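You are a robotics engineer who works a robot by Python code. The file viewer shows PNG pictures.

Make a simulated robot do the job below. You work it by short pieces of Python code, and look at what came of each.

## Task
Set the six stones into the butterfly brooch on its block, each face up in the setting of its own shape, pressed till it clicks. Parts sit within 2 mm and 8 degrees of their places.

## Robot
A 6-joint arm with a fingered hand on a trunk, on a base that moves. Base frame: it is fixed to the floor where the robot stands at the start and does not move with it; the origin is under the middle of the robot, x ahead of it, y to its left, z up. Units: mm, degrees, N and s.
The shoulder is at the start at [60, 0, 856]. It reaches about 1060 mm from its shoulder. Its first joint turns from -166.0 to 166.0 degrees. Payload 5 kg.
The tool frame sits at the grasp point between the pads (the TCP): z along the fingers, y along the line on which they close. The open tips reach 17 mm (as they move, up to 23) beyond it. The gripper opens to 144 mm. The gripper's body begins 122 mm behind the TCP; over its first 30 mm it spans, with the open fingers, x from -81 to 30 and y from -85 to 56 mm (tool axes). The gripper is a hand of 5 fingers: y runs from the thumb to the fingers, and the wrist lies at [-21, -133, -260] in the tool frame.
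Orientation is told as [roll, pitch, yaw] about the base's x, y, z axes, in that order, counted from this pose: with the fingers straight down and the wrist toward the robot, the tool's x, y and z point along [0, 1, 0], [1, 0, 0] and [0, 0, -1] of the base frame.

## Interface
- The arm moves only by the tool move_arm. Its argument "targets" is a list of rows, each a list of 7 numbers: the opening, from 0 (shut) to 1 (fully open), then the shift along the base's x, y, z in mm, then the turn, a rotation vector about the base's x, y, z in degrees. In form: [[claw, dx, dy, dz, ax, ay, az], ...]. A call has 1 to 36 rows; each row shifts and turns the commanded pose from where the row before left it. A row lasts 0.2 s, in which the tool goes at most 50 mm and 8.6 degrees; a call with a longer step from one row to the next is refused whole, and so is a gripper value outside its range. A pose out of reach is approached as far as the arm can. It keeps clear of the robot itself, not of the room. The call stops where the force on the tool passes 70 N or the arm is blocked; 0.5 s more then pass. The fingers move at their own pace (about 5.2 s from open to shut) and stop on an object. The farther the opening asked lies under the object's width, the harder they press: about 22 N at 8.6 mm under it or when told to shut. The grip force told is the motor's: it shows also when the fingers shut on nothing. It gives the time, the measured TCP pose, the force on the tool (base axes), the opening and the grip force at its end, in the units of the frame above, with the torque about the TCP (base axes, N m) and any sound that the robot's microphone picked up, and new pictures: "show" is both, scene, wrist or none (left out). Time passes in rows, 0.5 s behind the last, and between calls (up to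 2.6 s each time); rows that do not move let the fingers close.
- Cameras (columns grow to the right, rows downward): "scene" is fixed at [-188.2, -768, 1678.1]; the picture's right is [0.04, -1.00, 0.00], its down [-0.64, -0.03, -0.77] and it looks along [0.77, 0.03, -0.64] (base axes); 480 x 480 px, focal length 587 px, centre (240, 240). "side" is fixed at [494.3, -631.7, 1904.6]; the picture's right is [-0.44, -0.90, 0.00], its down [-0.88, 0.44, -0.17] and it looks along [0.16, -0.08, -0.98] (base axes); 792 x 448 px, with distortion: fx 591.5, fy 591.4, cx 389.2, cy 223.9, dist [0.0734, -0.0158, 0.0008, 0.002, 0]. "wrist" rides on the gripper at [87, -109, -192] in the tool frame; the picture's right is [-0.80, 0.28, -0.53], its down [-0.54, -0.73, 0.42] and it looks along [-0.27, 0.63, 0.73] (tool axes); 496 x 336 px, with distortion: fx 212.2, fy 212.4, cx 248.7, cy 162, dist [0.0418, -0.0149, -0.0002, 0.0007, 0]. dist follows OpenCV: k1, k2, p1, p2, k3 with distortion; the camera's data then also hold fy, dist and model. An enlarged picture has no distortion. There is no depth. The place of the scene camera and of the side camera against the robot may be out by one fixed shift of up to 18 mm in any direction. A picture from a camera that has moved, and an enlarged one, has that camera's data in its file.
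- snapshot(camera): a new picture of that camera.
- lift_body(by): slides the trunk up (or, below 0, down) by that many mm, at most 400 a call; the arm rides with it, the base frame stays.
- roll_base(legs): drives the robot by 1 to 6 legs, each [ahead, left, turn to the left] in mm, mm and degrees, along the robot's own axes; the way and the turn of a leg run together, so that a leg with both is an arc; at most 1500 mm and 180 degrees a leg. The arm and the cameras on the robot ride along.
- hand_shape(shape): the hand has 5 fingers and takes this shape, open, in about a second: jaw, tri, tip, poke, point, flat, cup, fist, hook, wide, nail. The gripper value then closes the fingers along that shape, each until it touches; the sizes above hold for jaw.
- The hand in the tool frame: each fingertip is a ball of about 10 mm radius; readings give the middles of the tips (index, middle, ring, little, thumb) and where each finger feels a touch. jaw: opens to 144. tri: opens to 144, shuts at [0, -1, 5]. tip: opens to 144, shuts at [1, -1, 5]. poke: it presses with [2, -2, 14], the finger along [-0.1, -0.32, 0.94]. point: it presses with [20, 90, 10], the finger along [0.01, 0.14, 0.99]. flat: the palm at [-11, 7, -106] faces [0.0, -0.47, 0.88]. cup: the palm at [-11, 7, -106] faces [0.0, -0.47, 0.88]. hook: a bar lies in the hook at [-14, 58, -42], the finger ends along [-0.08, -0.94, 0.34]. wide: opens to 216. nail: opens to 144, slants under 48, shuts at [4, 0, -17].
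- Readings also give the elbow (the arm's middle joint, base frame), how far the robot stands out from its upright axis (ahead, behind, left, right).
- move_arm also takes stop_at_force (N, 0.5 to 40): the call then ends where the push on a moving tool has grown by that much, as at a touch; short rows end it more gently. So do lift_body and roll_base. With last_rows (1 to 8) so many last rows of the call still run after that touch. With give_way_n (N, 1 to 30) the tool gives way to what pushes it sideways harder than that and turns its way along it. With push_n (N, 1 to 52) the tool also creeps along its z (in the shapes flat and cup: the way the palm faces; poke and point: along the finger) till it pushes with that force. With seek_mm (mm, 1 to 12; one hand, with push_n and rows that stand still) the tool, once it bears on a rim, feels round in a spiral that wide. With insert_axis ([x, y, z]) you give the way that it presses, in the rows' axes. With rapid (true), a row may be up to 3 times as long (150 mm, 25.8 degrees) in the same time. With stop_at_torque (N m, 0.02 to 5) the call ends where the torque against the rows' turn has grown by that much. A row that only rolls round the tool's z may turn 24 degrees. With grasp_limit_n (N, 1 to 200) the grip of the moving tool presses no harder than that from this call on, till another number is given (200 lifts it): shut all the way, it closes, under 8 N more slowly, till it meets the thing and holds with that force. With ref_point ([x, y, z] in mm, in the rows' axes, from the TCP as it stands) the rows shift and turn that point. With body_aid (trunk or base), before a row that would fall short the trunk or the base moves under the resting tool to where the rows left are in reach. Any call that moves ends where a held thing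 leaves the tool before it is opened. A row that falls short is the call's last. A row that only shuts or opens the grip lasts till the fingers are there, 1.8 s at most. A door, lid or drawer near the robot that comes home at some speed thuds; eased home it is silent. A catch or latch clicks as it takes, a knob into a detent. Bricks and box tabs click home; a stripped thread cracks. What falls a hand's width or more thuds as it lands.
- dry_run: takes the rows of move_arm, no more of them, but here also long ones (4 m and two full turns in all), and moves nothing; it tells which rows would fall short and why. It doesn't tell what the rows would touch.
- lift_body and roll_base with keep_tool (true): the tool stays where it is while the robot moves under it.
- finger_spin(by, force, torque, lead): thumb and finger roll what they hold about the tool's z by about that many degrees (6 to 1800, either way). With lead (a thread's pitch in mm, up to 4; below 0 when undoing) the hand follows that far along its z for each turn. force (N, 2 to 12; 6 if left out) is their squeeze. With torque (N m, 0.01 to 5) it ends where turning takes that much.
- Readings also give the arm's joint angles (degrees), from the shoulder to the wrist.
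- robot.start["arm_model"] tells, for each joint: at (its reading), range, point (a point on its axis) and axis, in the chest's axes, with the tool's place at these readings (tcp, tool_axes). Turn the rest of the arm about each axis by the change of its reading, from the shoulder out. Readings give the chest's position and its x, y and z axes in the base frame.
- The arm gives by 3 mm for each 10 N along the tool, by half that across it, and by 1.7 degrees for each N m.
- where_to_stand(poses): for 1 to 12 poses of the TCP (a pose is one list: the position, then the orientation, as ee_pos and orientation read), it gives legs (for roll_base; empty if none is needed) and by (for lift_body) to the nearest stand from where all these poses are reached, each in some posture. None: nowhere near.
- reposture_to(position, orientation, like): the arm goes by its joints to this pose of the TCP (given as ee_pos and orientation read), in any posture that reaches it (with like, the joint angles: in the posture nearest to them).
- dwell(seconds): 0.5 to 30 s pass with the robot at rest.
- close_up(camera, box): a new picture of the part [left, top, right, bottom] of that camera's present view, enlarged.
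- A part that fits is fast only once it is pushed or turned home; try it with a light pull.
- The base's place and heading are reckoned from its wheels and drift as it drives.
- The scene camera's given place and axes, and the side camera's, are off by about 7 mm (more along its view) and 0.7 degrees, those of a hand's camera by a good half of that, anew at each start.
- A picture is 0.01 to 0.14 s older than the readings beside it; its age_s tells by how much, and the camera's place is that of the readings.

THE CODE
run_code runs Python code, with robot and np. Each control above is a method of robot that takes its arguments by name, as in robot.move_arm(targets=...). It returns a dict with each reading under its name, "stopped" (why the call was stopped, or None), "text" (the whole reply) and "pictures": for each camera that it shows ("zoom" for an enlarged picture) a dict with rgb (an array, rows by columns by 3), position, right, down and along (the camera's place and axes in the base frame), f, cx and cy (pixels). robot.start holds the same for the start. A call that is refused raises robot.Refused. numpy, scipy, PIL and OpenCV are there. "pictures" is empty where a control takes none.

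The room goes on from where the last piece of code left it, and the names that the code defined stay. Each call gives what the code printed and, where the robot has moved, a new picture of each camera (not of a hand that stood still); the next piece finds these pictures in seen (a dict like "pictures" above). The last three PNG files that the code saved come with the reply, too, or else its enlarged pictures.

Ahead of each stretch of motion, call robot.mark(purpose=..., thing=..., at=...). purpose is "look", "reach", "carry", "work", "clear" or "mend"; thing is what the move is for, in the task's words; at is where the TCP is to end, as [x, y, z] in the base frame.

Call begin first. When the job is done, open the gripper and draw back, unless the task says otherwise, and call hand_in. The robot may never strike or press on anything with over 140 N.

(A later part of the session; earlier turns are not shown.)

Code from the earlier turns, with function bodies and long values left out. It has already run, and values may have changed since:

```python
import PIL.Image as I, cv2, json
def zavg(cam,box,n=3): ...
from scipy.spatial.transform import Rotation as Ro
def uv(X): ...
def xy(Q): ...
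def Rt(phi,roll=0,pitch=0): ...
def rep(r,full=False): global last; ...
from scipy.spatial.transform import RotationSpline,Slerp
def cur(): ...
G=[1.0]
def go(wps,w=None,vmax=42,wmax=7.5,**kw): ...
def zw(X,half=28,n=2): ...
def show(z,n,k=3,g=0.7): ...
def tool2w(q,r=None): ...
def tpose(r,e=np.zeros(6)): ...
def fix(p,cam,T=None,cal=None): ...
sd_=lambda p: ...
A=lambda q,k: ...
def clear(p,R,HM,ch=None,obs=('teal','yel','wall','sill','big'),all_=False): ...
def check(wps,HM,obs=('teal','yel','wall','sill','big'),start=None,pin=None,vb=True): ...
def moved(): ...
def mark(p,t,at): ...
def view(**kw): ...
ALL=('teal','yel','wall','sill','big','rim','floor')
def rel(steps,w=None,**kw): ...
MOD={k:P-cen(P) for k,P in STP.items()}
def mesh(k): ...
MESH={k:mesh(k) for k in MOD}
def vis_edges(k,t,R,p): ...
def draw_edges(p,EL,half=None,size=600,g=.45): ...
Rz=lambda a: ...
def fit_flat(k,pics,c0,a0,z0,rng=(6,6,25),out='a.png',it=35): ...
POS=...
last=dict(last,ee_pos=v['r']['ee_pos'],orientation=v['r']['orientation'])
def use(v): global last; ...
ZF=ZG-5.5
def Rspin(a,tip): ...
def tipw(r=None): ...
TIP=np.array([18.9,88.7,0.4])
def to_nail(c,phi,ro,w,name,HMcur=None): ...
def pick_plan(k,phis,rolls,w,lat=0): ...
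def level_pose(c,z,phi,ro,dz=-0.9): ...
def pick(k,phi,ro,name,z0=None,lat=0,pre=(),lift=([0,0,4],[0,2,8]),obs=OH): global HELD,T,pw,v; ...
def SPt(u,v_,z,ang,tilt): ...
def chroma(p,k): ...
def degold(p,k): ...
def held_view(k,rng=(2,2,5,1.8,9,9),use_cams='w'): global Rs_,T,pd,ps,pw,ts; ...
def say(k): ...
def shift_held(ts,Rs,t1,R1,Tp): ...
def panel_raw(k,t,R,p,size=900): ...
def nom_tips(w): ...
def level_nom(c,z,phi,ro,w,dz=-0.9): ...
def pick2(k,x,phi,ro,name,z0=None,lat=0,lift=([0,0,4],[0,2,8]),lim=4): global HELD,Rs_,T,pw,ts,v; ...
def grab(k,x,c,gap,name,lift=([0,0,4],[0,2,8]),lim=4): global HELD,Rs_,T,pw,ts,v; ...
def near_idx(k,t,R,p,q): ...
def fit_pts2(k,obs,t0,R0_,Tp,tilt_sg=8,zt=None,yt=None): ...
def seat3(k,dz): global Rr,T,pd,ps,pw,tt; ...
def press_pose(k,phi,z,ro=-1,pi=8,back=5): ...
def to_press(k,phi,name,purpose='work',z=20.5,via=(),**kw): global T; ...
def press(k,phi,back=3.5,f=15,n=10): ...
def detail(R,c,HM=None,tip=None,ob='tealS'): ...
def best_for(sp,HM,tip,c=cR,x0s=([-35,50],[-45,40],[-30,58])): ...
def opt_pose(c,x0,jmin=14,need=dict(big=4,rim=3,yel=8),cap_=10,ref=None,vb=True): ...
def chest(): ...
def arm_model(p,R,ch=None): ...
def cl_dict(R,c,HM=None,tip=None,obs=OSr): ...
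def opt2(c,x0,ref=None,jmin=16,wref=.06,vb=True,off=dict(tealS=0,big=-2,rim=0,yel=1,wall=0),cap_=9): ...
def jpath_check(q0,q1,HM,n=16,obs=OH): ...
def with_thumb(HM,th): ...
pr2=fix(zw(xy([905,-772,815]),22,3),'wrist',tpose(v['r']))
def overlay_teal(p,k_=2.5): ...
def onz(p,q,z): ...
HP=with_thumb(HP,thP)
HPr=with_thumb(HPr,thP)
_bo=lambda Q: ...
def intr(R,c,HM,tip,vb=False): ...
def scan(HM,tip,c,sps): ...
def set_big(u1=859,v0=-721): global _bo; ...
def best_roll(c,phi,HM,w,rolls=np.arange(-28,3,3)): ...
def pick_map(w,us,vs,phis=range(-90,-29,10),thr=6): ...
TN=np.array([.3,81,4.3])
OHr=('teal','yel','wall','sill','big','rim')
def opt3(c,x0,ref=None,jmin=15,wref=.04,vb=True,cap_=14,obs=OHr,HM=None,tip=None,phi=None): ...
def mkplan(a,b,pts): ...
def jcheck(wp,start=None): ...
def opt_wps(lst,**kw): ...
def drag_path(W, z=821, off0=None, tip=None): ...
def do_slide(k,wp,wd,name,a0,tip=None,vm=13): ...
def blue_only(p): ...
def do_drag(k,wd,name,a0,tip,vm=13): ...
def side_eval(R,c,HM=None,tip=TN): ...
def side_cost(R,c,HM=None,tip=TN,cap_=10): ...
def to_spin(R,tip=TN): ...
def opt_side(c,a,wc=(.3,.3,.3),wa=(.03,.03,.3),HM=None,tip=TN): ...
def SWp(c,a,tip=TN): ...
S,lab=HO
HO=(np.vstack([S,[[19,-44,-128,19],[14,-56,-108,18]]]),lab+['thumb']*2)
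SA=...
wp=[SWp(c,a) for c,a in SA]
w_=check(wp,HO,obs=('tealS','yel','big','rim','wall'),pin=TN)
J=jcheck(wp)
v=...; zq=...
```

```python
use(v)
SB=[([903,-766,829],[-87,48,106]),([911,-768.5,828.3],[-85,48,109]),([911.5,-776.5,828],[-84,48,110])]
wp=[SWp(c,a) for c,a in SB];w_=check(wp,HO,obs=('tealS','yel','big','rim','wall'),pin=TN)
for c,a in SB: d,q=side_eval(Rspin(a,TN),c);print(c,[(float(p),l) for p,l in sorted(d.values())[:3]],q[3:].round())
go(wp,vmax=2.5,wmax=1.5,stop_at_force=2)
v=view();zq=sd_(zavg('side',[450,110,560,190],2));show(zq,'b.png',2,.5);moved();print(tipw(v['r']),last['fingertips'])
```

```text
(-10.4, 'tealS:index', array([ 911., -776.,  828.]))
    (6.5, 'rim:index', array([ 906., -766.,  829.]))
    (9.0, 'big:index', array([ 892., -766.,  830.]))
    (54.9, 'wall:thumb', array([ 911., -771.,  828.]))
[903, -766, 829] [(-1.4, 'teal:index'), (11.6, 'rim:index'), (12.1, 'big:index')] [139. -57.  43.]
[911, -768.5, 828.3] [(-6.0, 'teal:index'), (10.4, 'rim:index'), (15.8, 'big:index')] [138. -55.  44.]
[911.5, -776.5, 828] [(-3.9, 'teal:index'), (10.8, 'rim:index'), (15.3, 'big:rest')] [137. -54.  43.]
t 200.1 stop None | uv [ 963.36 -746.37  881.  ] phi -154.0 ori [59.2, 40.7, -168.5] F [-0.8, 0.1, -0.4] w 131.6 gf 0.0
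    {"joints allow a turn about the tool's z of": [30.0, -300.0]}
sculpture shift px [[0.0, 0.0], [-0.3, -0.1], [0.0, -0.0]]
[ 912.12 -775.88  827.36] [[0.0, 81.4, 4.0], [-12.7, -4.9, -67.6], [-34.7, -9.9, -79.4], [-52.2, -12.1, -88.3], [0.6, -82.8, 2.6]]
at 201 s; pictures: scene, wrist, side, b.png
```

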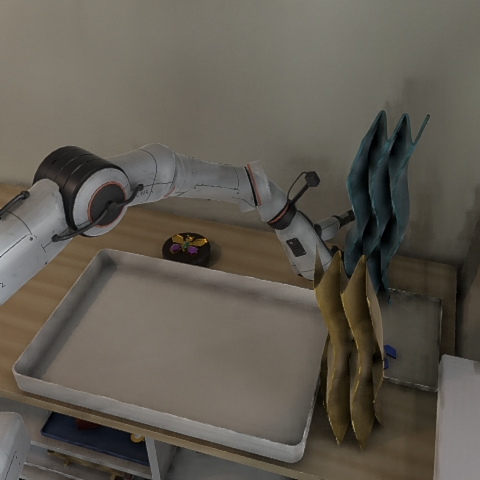

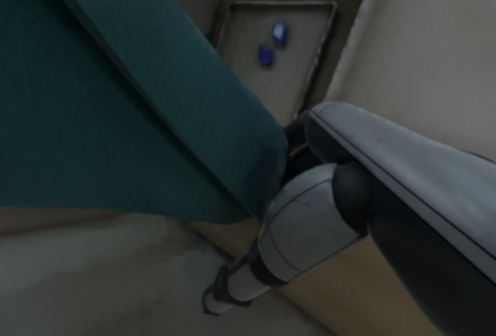

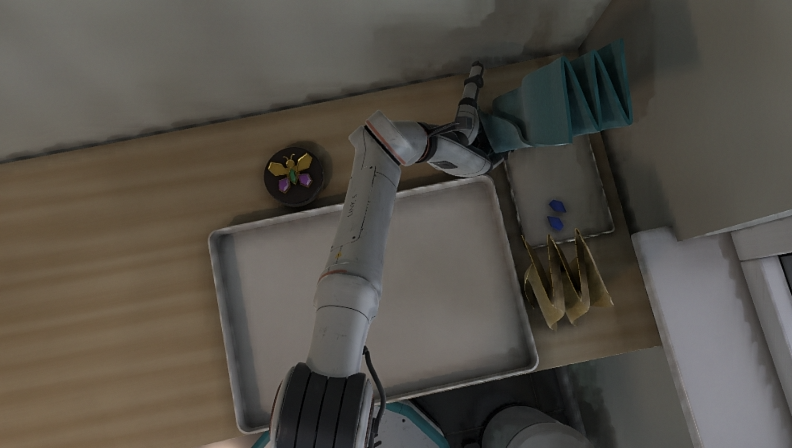

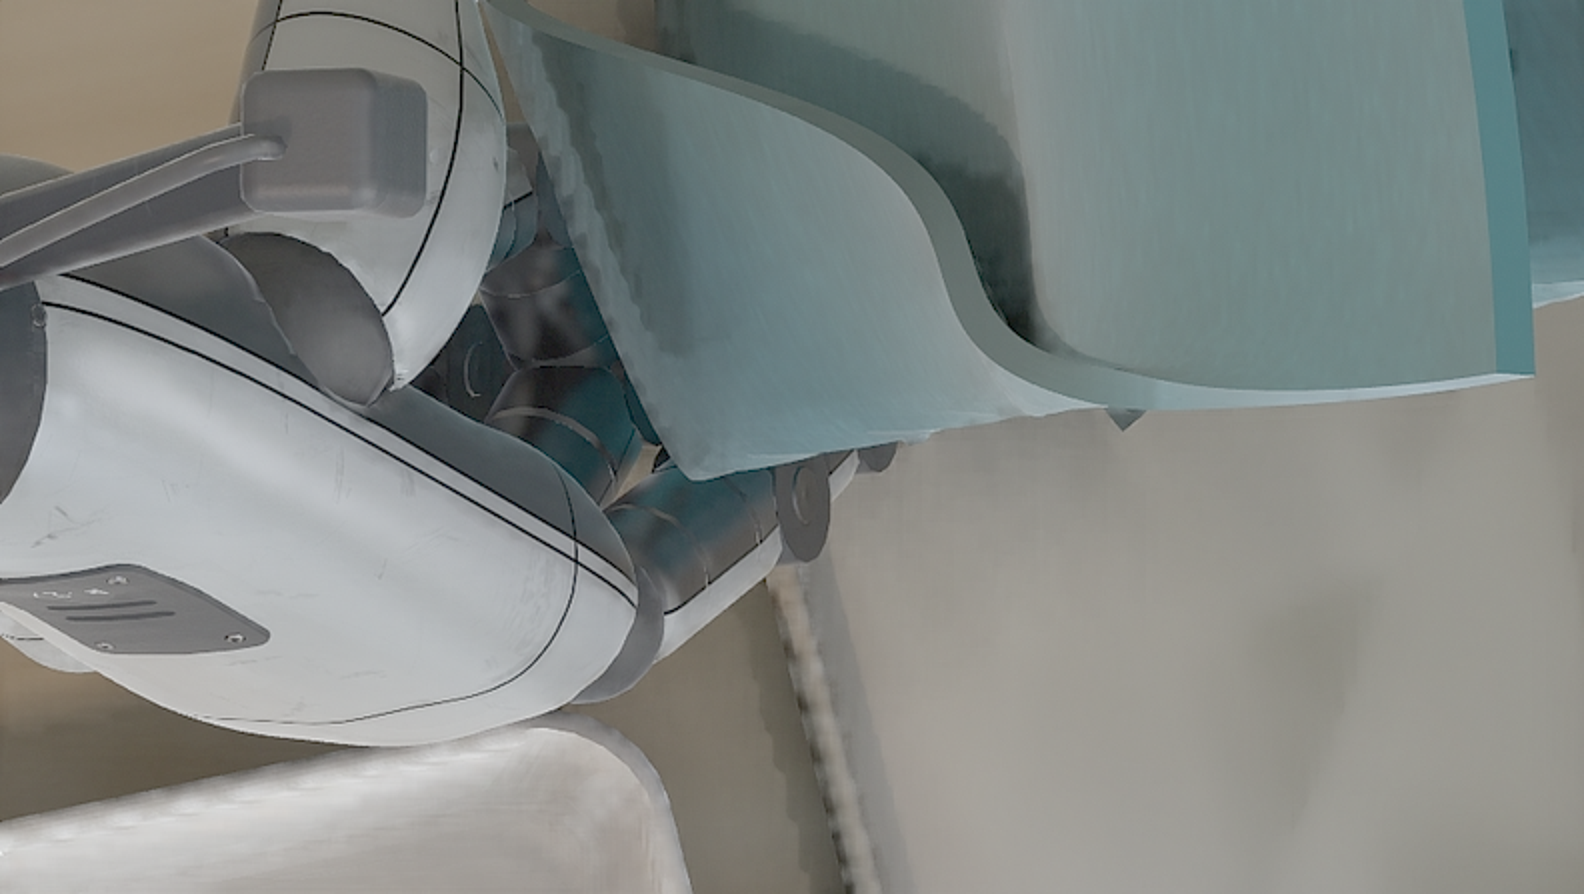

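```python
use(v);e=np.array([911.3,-777.6])-tipw()[:2]
rel([[e[0],e[1],-.5]]+[[0,0,-.7]]*10,stop_at_force=2)
use(view());print(tipw(),last['fingertips'][0]);
if last.get('touch') and last['touch'][0]: print('touch',uv(tool2w(np.array(last['touch'][0]))))
```

```text
t 205.0 stop stopped in row 8: the force on the tool changed by as much as was asked; the commanded pose now lies on the row's line, as far along as the tool got | uv [ 964.36 -747.45  879.1 ] phi -154.0 ori [59.2, 40.6, -168.5] F [-0.3, -0.8, -0.3] w 134.9 gf 0.0
    {"joints allow a turn about the tool's z of": [30.0, -300.0], 'stopped in row 8': "the force on the tool changed by as much as was asked; the commanded pose now lies on the row's line, as far along as the tool got"}
[ 915.12 -776.33  828.09] [0.5, 76.8, 4.3]
at 205 s; pictures: scene, wrist, side, 713_zoom.png, 714_zoom.png, 715_zoom.png
```

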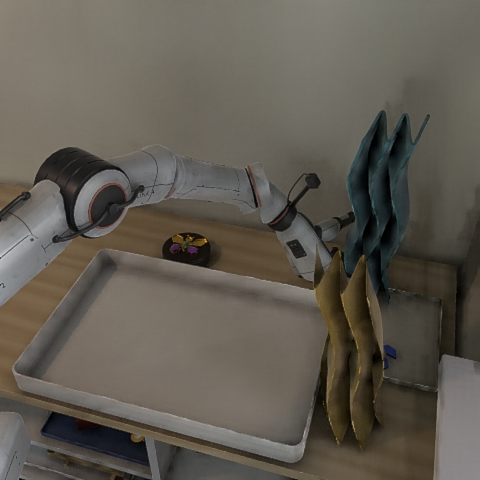

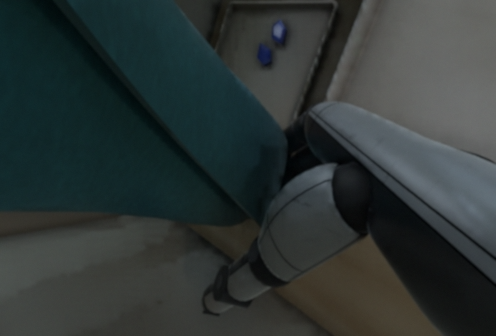

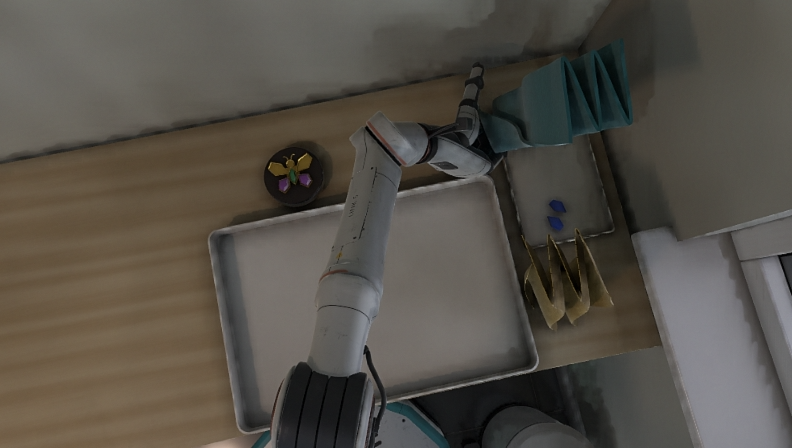

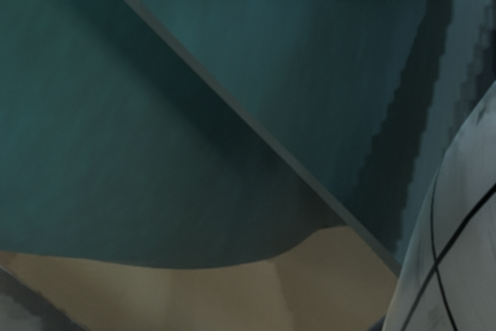

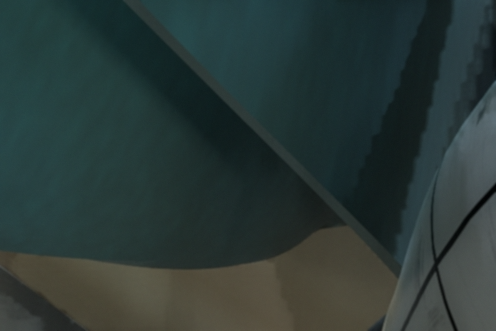

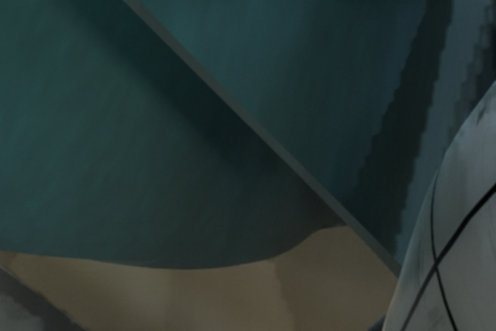

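```python
rel([[0,0,0]],w=144);print(last['fingertips'][0])
rel([[0,0,-.6],[0,0,-.6]])
use(view());print(tipw(),last['fingertips'][0]);
if last.get('touch') and last['touch'][0]: print('touch',uv(tool2w(np.array(last['touch'][0]))))
I.fromarray(np.zeros((8,8,3),np.uint8)).save('a.png')
```

```text
t 206.1 stop None | uv [ 963.26 -746.39  880.  ] phi -154.0 ori [59.2, 40.6, -168.5] F [0.5, 0.5, 2.2] w 138.9 gf 0.0
    {'mean force': [0.91, -0.14, 1.76], 'touch': [[-6.4, 90.8, 10.2], None, None, None, None], "joints allow a turn about the tool's z of": [30.0, -300.0]}
[-0.3, 81.3, 3.4]
t 206.9 stop None | uv [ 963.71 -747.31  879.6 ] phi -154.0 ori [59.1, 40.4, -168.5] F [0.0, 1.1, 4.2] w 131.9 gf 0.1
    {'touch': [[-5.9, 89.4, 9.8], None, None, None, None], "joints allow a turn about the tool's z of": [30.0, -300.0]}
[ 910.87 -777.42  826.56] [1.2, 80.5, 3.7]
touch [ 910.85 -779.2   813.77]
at 207 s; pictures: scene, wrist, side, a.png
```

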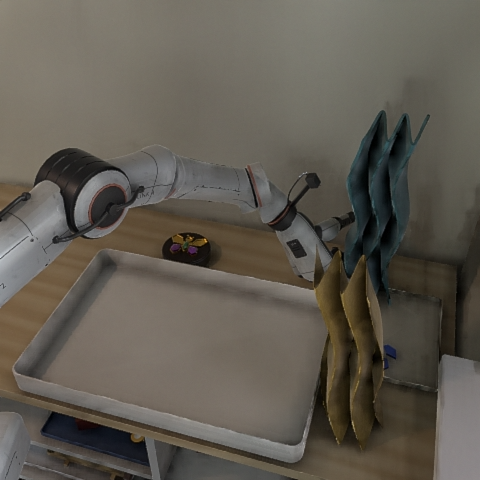

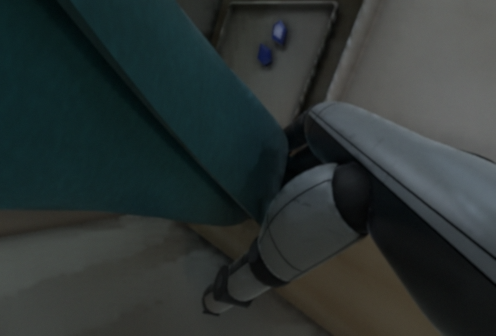

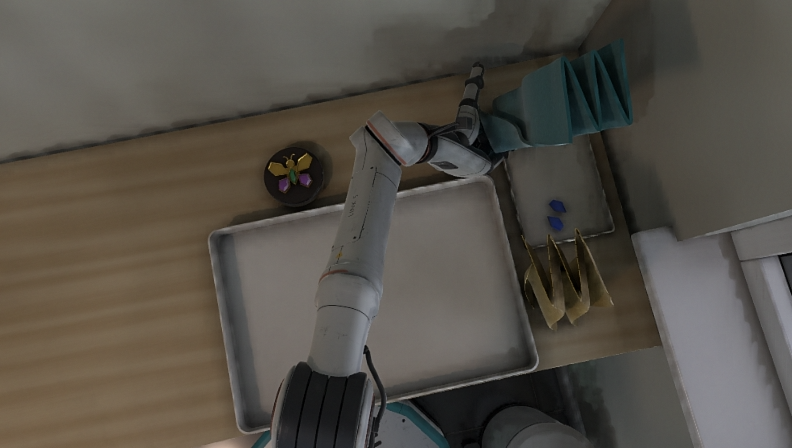

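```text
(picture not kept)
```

```python
p0,r0=cur();CP=np.array([-6.1,90,10.]);c0=uv(p0+r0@CP);print(c0)
def dragged(du,dv,yw,dz=.3): R=Rz(yw)@r0;return xy(c0+[du,dv,dz])-R@CP,R
best=None
for du in(-28,-32,-36):
    res=[]
    for dv in(3,6):
        for yw in range(-14,15,2):
            p,R=dragged(du,dv,yw);d,q=side_eval(R,uv(p+R@TN));res.append((min(d['big'][0]-4,d['teal'][0]+2),dv,yw,d['big'],d['teal'],q[3:].round()))
    print(du,max(res,key=lambda r:r[0]))
```

```text
[ 910.63 -779.38  813.17]
-28 (1.2000000000000002, 3, -6, (5.2, 'big:index'), (np.float64(0.8), 'teal:rest'), array([139., -58.,  49.]))
-32 (0.2999999999999998, 3, -6, (4.3, 'big:index'), (np.float64(1.5), 'teal:rest'), array([138., -58.,  50.]))
-36 (-0.6000000000000001, 3, -6, (3.4, 'big:rest'), (np.float64(1.5), 'teal:rest'), array([137., -57.,  50.]))
at 207 s; pictures: none, as the robot has not moved
```

```python
res=[]
for dv in(0,1.5,3):
    for yw in range(-16,-3,2):
        p,R=dragged(-33,dv,yw);d,q=side_eval(R,uv(p+R@TN));res.append((min(d['big'][0]-6,d['teal'][0]+2),dv,yw,d['big'],d['teal'],q[3:].round()))
b=max(res,key=lambda r:r[0]);print(b)
wd=[dragged(-16,b[1]*.8,b[2]*.55),dragged(-33,b[1],b[2])];w_=check(wd,HO,obs=('yel','big','rim','wall'),pin=TN)
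if w_['big'][0]>4.5:
    mark('work','red stone',wd[-1][0]);go(wd,vmax=4,wmax=2)
    v=view();use(v)
    if last.get('touch') and last['touch'][0]: print('touch',uv(tool2w(np.array(last['touch'][0]))))
    zq=sd_(zavg('side',[460,120,570,200],2));show(zq,'b.png',2,.5);pr3=fix(zw(xy([880,-778,812]),30,2),'wrist',tpose(v['r']));show(pr3,'a.png',2,.45);print(tipw())
```

```text
(-0.20000000000000018, 0, -8, (5.8, 'big:index'), (np.float64(-1.8), 'teal:rest'), array([140., -61.,  50.]))
    (5.8, 'big:index', array([ 878., -777.,  826.]))
    (8.3, 'rim:index', array([ 885., -777.,  826.]))
    (55.9, 'wall:thumb', array([ 911., -777.,  825.]))
    (111.0, 'yel:arm', array([ 911., -777.,  825.]))
t 209.1 stop None | uv [ 934.5  -755.79  878.5 ] phi -161.9 ori [58.9, 40.7, -176.4] F [-0.1, 0.0, 0.0] w 139.1 gf 0.1
    {"joints allow a turn about the tool's z of": [40.0, -260.0]}
[ 879.56 -777.9   823.8 ]
at 209 s; pictures: scene, wrist, side, b.png, a.png
```

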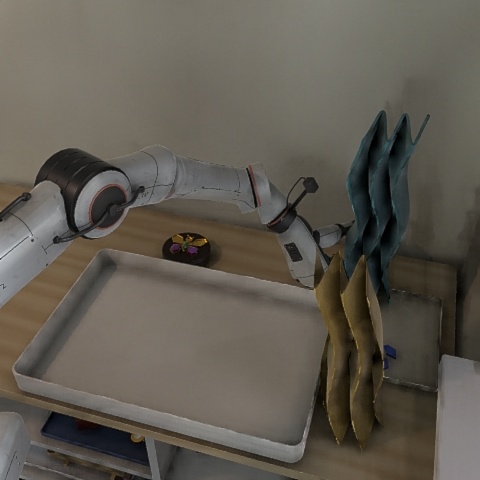

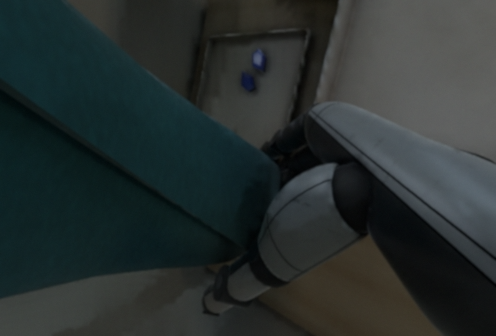

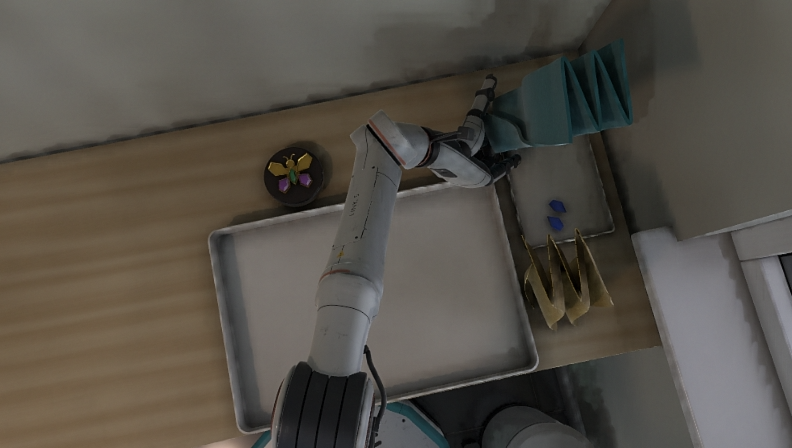

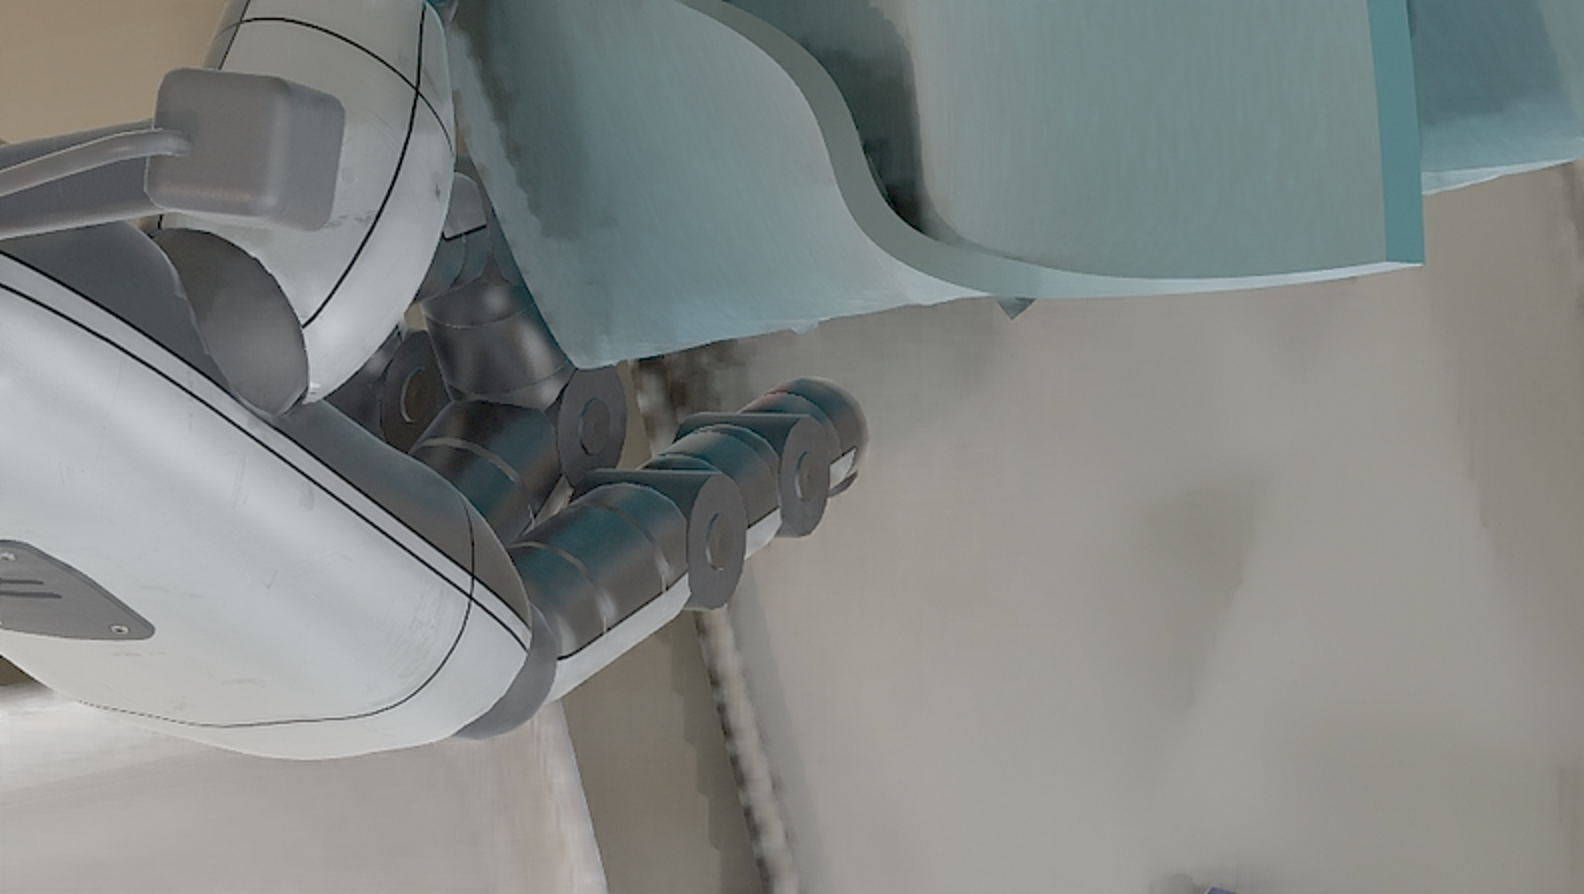

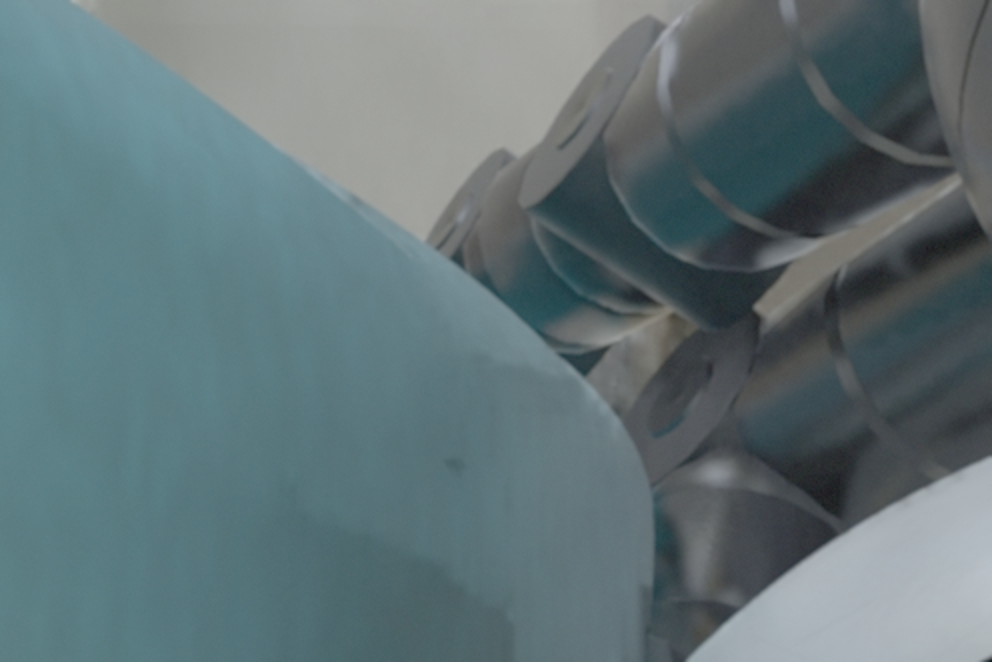

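```python
zq0=sd_(zavg('side',[490,140,550,174],4));show(zq0,'c.png',2,.45)
q0=uv(tool2w(TN))
wp=[(cur()[0]+[0,0,7],cur()[1])]+[SWp(c,a) for c,a in [([877,-766,839],[-95,45,86]),([866,-766,846],[-91,42.5,66])]]
w_=check(wp,HO,obs=('tealS','yel','big','rim','wall'),pin=TN)
if w_['big'][0]>4:
    mark('mend','red stone',wp[-1][0]);go(wp,vmax=10,wmax=6)
    v=view();zq=sd_(zavg('side',[460,120,570,200],2));show(zq,'b.png',2,.5);pr3=fix(zw(xy([890,-778,812]),30,2),'wrist',tpose(v['r']));show(pr3,'a.png',2,.45)
```

```text
(-3.9, 'tealS:rest', array([ 879., -778.,  831.]))
    (5.0, 'big:rest', array([ 879., -778.,  824.]))
    (7.0, 'rim:index', array([ 879., -778.,  824.]))
    (68.5, 'wall:thumb', array([ 877., -766.,  839.]))
t 211.8 stop None | uv [ 922.43 -714.71  871.7 ] phi -140.3 ori [36.6, 16.0, -154.8] F [0.0, 0.3, 0.1] w 139.1 gf 0.2
    {"joints allow a turn about the tool's z of": [10.0, -260.0]}
at 212 s; pictures: scene, wrist, side, c.png, b.png, a.png
```

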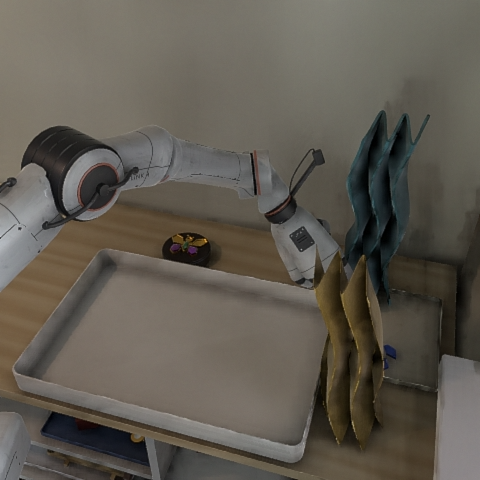

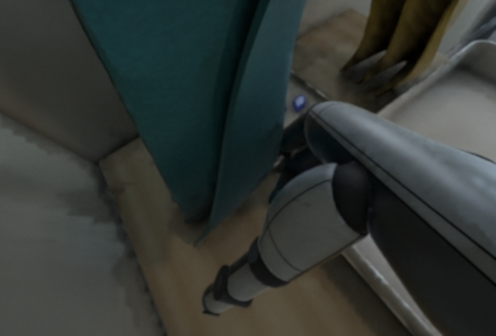

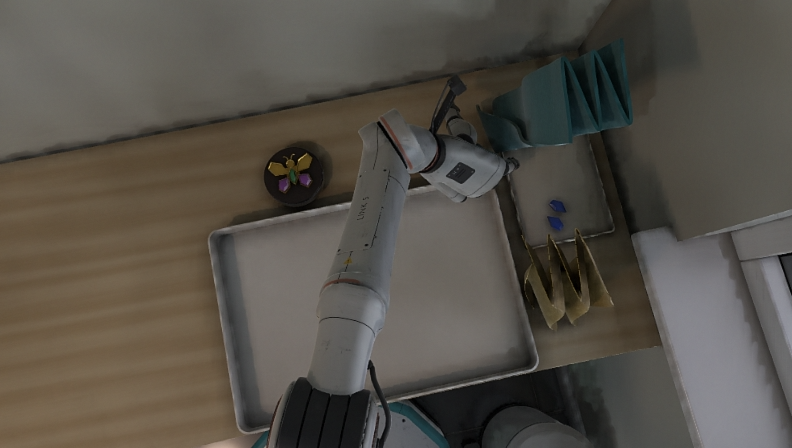

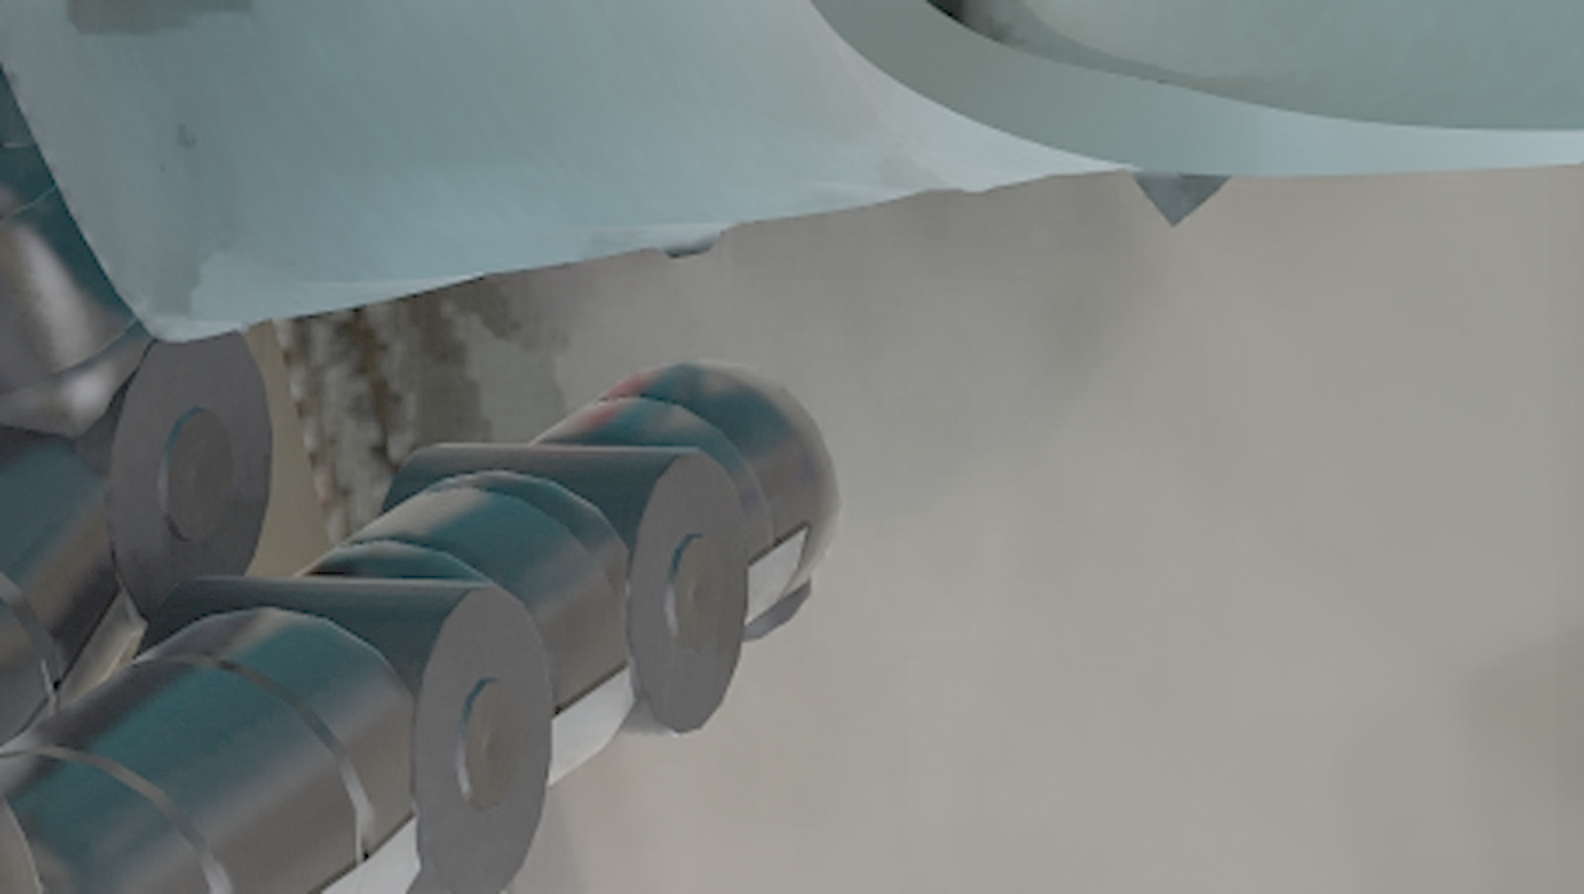

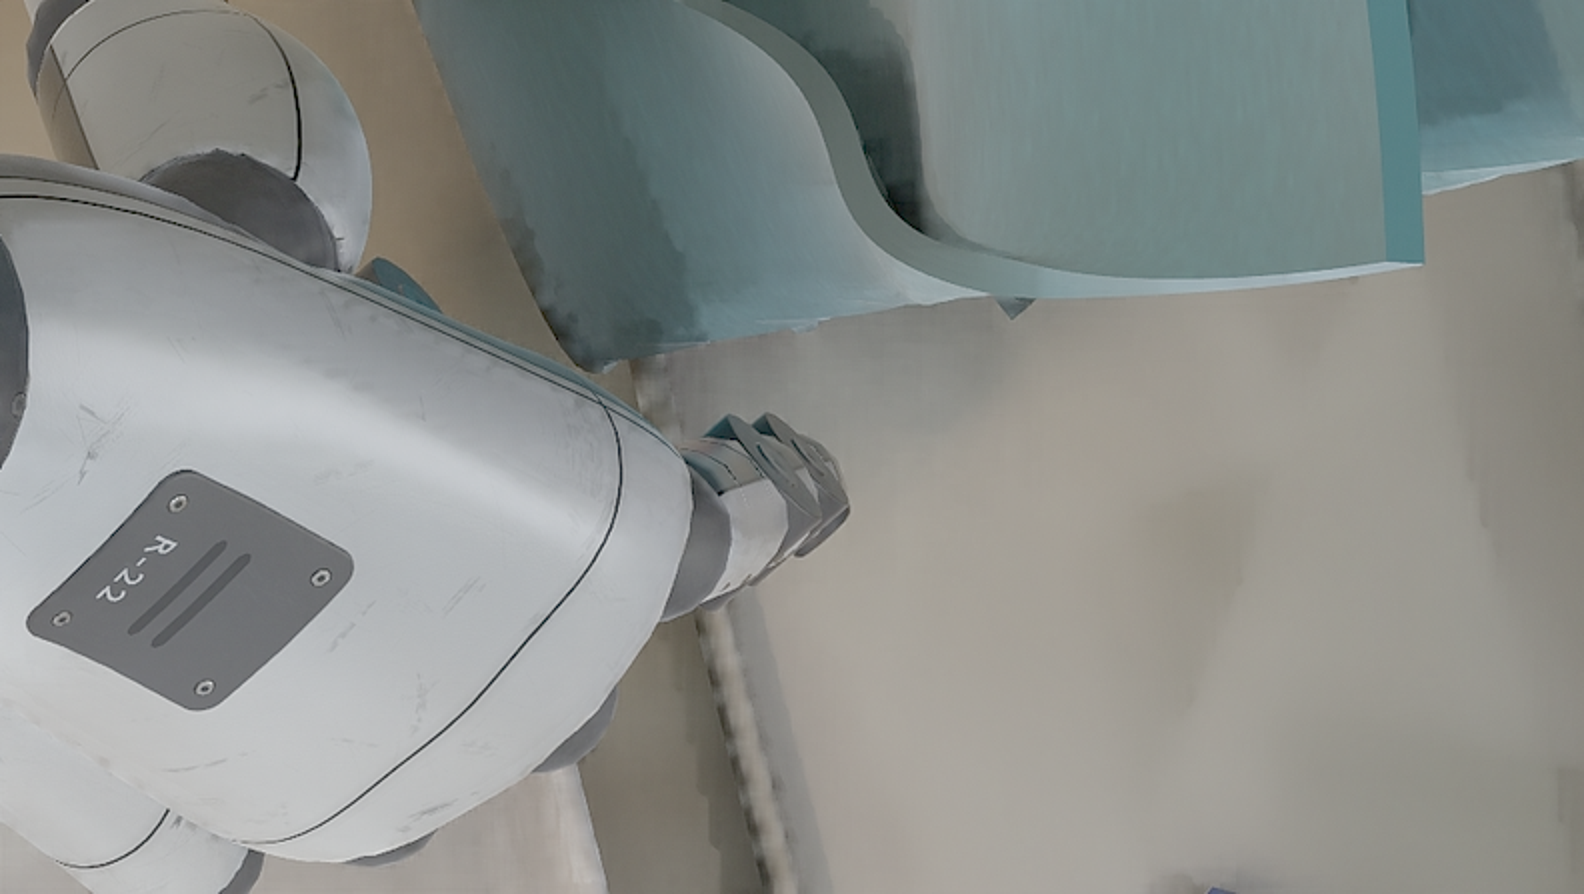

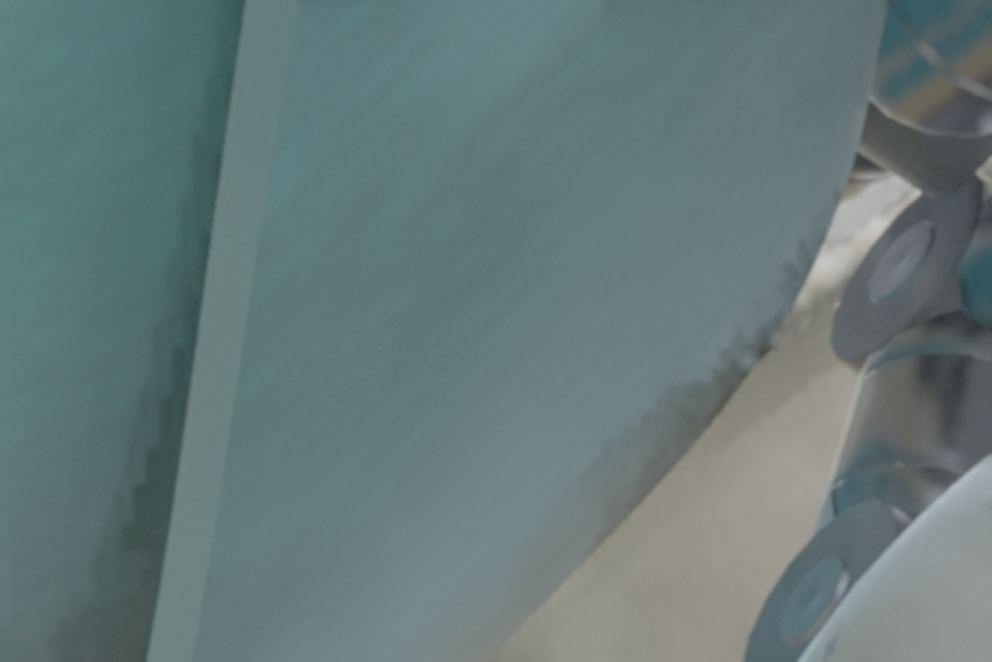

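```python
wp=[SWp(c,a) for c,a in [([849,-772,854],[-86,43,47]),([826,-772,878],[-70,43,20])]]
w_=check(wp,HO,obs=('tealS','yel','big','rim','wall'),pin=TN);jcheck(wp);print(clear(*wp[-1],HO,obs=ALL,all_=True)[:3],clear(*wp[-1],HP,obs=ALL,all_=True)[:3])
q1=uv(wp[-1][0]+wp[-1][1]@TIP);Rl=Rt(-36,-12,-11);ql=np.array([858,-762,854.]);Rm=Slerp([0,1],Ro.from_matrix([wp[-1][1],Rl]))(.5).as_matrix()
wl=[(xy((q1+ql)/2)-Rm@TIP,Rm),(xy(ql)-Rl@TIP,Rl)];w2_=check(wl,HPr,obs=OHr,pin=TIP,start=wp[-1]);jcheck(wl,wp[-1])
if w_['big'][0]>7 and min(x[0] for x in w2_.values())>3 and w2_['big'][0]>8:
    mark('reach','red stone',xy([908,-775,822])-Rt(-52,-7,0)@TIP)
    go(wp,vmax=14,wmax=6.5);rep(robot.hand_shape(shape='point'));G[0]=1;go(wl,vmax=14,wmax=5);print(last['joint angles'],last['fingertips'])
    v=view();pr4=fix(zw(xy([905,-772,815]),26,3),'wrist',tpose(v['r']));show(pr4,'a.png',2.5,.45)
```

```text
(6.9, 'tealS:rest', array([ 865., -766.,  846.]))
    (11.4, 'big:thumb', array([ 832., -774.,  870.]))
    (23.6, 'rim:index', array([ 865., -766.,  846.]))
    (31.7, 'yel:palm', array([ 826., -772.,  878.]))
min |j5| 36 j4 127.0 149.0 j6 -58.0 -1.0 max step [1. 1. 2. 2. 2. 4.] end [ 43.  44.  90. 127. -36. -58.]
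[(14.0, 'teal:palm'), (15.1, 'big:thumb'), (31.7, 'yel:palm')] [(13.2, 'teal:thumb'), (31.7, 'yel:palm'), (61.8, 'big:thumb')]
    (2.9, 'yel:palm', array([ 858., -762.,  854.]))
    (7.1, 'teal:index', array([ 856., -764.,  859.]))
    (14.9, 'big:thumb', array([ 858., -762.,  854.]))
    (46.8, 'rim:index', array([ 858., -762.,  854.]))
min |j5| 19 j4 36.0 127.0 j6 -58.0 -34.0 max step [1. 0. 2. 8. 2. 3.] end [ 52.  44. 102.  36. -19. -34.]
at 212 s; pictures: none, as the robot has not moved
```

```python
Rl=Rt(-38,-12,-11);ql=np.array([858,-756,853.]);Rm=Slerp([0,1],Ro.from_matrix([wp[-1][1],Rl]))(.5).as_matrix()
wl=[(xy((q1+ql)/2)-Rm@TIP,Rm),(xy(ql)-Rl@TIP,Rl)];w2_=check(wl,HPr,obs=OHr,pin=TIP,start=wp[-1]);jcheck(wl,wp[-1])
if min(x[0] for x in w2_.values())>3 and w2_['big'][0]>8:
    mark('reach','red stone',xy([908,-775,822])-Rt(-52,-7,0)@TIP)
    go(wp,vmax=14,wmax=6.5);rep(robot.hand_shape(shape='point'));G[0]=1;go(wl,vmax=14,wmax=5);print(last['joint angles'],last['fingertips'])
    v=view();pr4=fix(zw(xy([905,-772,815]),26,3),'wrist',tpose(v['r']));show(pr4,'a.png',2.5,.45)
```

```text
(6.7, 'teal:index', array([ 857., -758.,  856.]))
    (7.8, 'yel:palm', array([ 858., -756.,  853.]))
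    (13.9, 'big:thumb', array([ 858., -756.,  853.]))
    (46.0, 'rim:index', array([ 858., -756.,  853.]))
min |j5| 21 j4 44.0 127.0 j6 -58.0 -38.0 max step [1. 0. 2. 8. 2. 3.] end [ 51.  43. 102.  44. -21. -38.]
t 214.5 stop None | uv [ 821.42 -691.56  878.2 ] phi -87.5 ori [10.7, -1.7, -102.0] F [-0.2, -0.3, 0.3] w 139.1 gf 0.1
    {"joints allow a turn about the tool's z of": [40.0, -30.0]}
t 216.1 stop None | uv [ 821.32 -691.17  878.5 ] phi -87.6 ori [10.7, -1.7, -102.1] F [0.0, 0.8, -0.1] w 0.0 gf 0.1
t 218.9 stop None | uv [ 776.94 -715.67  841.4 ] phi -37.7 ori [-11.9, -10.7, -52.2] F [0.0, 0.1, 0.4] w 0.0 gf 0.1
    {"joints allow a turn about the tool's z of": [100.0, 0.0]}
[50.7, 43.2, 0.0, 102.2, 44.0, -20.1, -38.8] [[18.3, 84.4, 3.5], [-13.0, -10.4, -82.2], [-35.7, -14.0, -88.5], [-52.4, -14.1, -95.7], [25.1, 43.6, -38.1]]
at 219 s; pictures: scene, wrist, side, a.png
```

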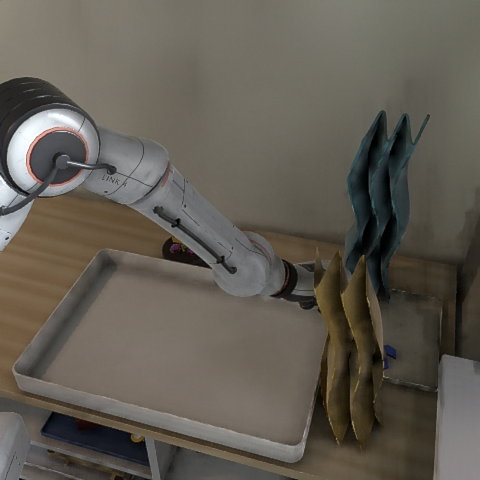

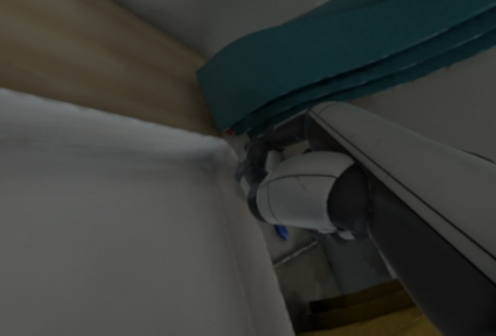

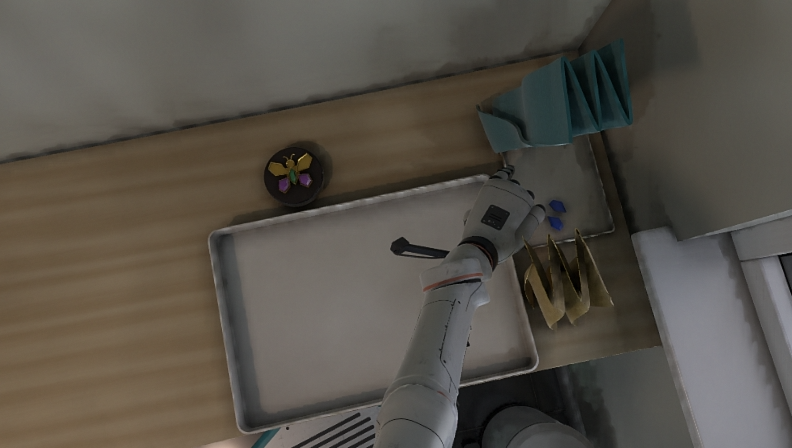

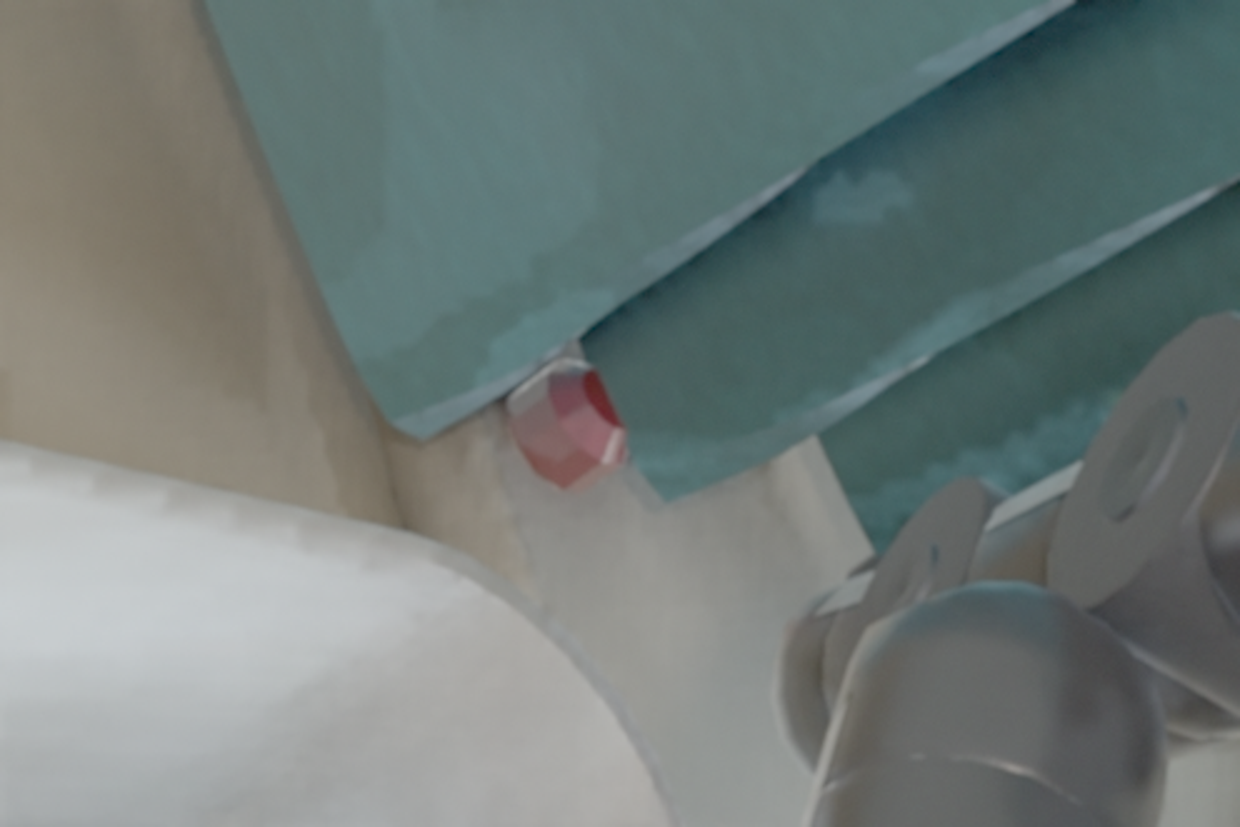

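```python
def setred(n,r):
    a=np.arange(n)*2*np.pi/n;MOD['red']=r*np.c_[np.cos(a),np.sin(a)];MESH['red']=mesh('red')
ims=[]
for n,r in((8,5.8),(7,5.9)):
  setred(n,r)
  for p_,ft in((pr2,(683,537)),(pr4,(667,502))):
    x=fit_flat('red',[p_],[909.5,-777],0,ZF,(4,4,190/n),out=None);print('   foot',onz(p_,A(ft,2.5),811.5))
    ims.append(draw_edges(p_,[vis_edges('red',xy([x[0],x[1],ZF]),Rz(x[2]),p_)],size=480))
I.fromarray(np.hstack(ims)).save('a.png');setred(8,5.8)
rep(robot.snapshot(camera='wrist')) if False else None
for x0 in([-45,-12,-2],[-60,5,-3],[-85,-5,-8]):
    opt2([911,-777.5,821.8],x0,jmin=15,off=dict(tealS=18,big=0,rim=2,yel=0,wall=0),cap_=9)
```

```text
red uv,angle [ 909.84 -778.19  -19.36] score 0.44
   foot [ 899.3  -784.69  811.5 ]
red uv,angle [ 909.08 -776.29   22.33] score 0.48
   foot [ 899.67 -782.87  811.5 ]
red uv,angle [ 909.81 -778.23   28.73] score 0.41
   foot [ 899.3  -784.69  811.5 ]
red uv,angle [ 909.19 -776.33   -2.66] score 0.47
   foot [ 899.67 -782.87  811.5 ]
[ 911. -778.  822.] [-58.  -6.  -0.] [(-13.9, 'tealS:index'), (9.6, 'big:thumb'), (18.5, 'rim:index')] [  45.   55.   76.  135.  -30. -104.]
[ 911. -778.  822.] [-58.   6.   2.] [(-14.4, 'tealS:index'), (9.8, 'big:rest'), (10.7, 'yel:arm')] [  50.   54.   79.  151.  -18. -121.]
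[ 911. -778.  822.] [-91.  -3.  -5.] [(-13.8, 'tealS:index'), (10.0, 'big:rest'), (18.6, 'rim:index')] [ 37.  69.  52. 148. -65. -66.]
at 219 s; pictures: a.png
```

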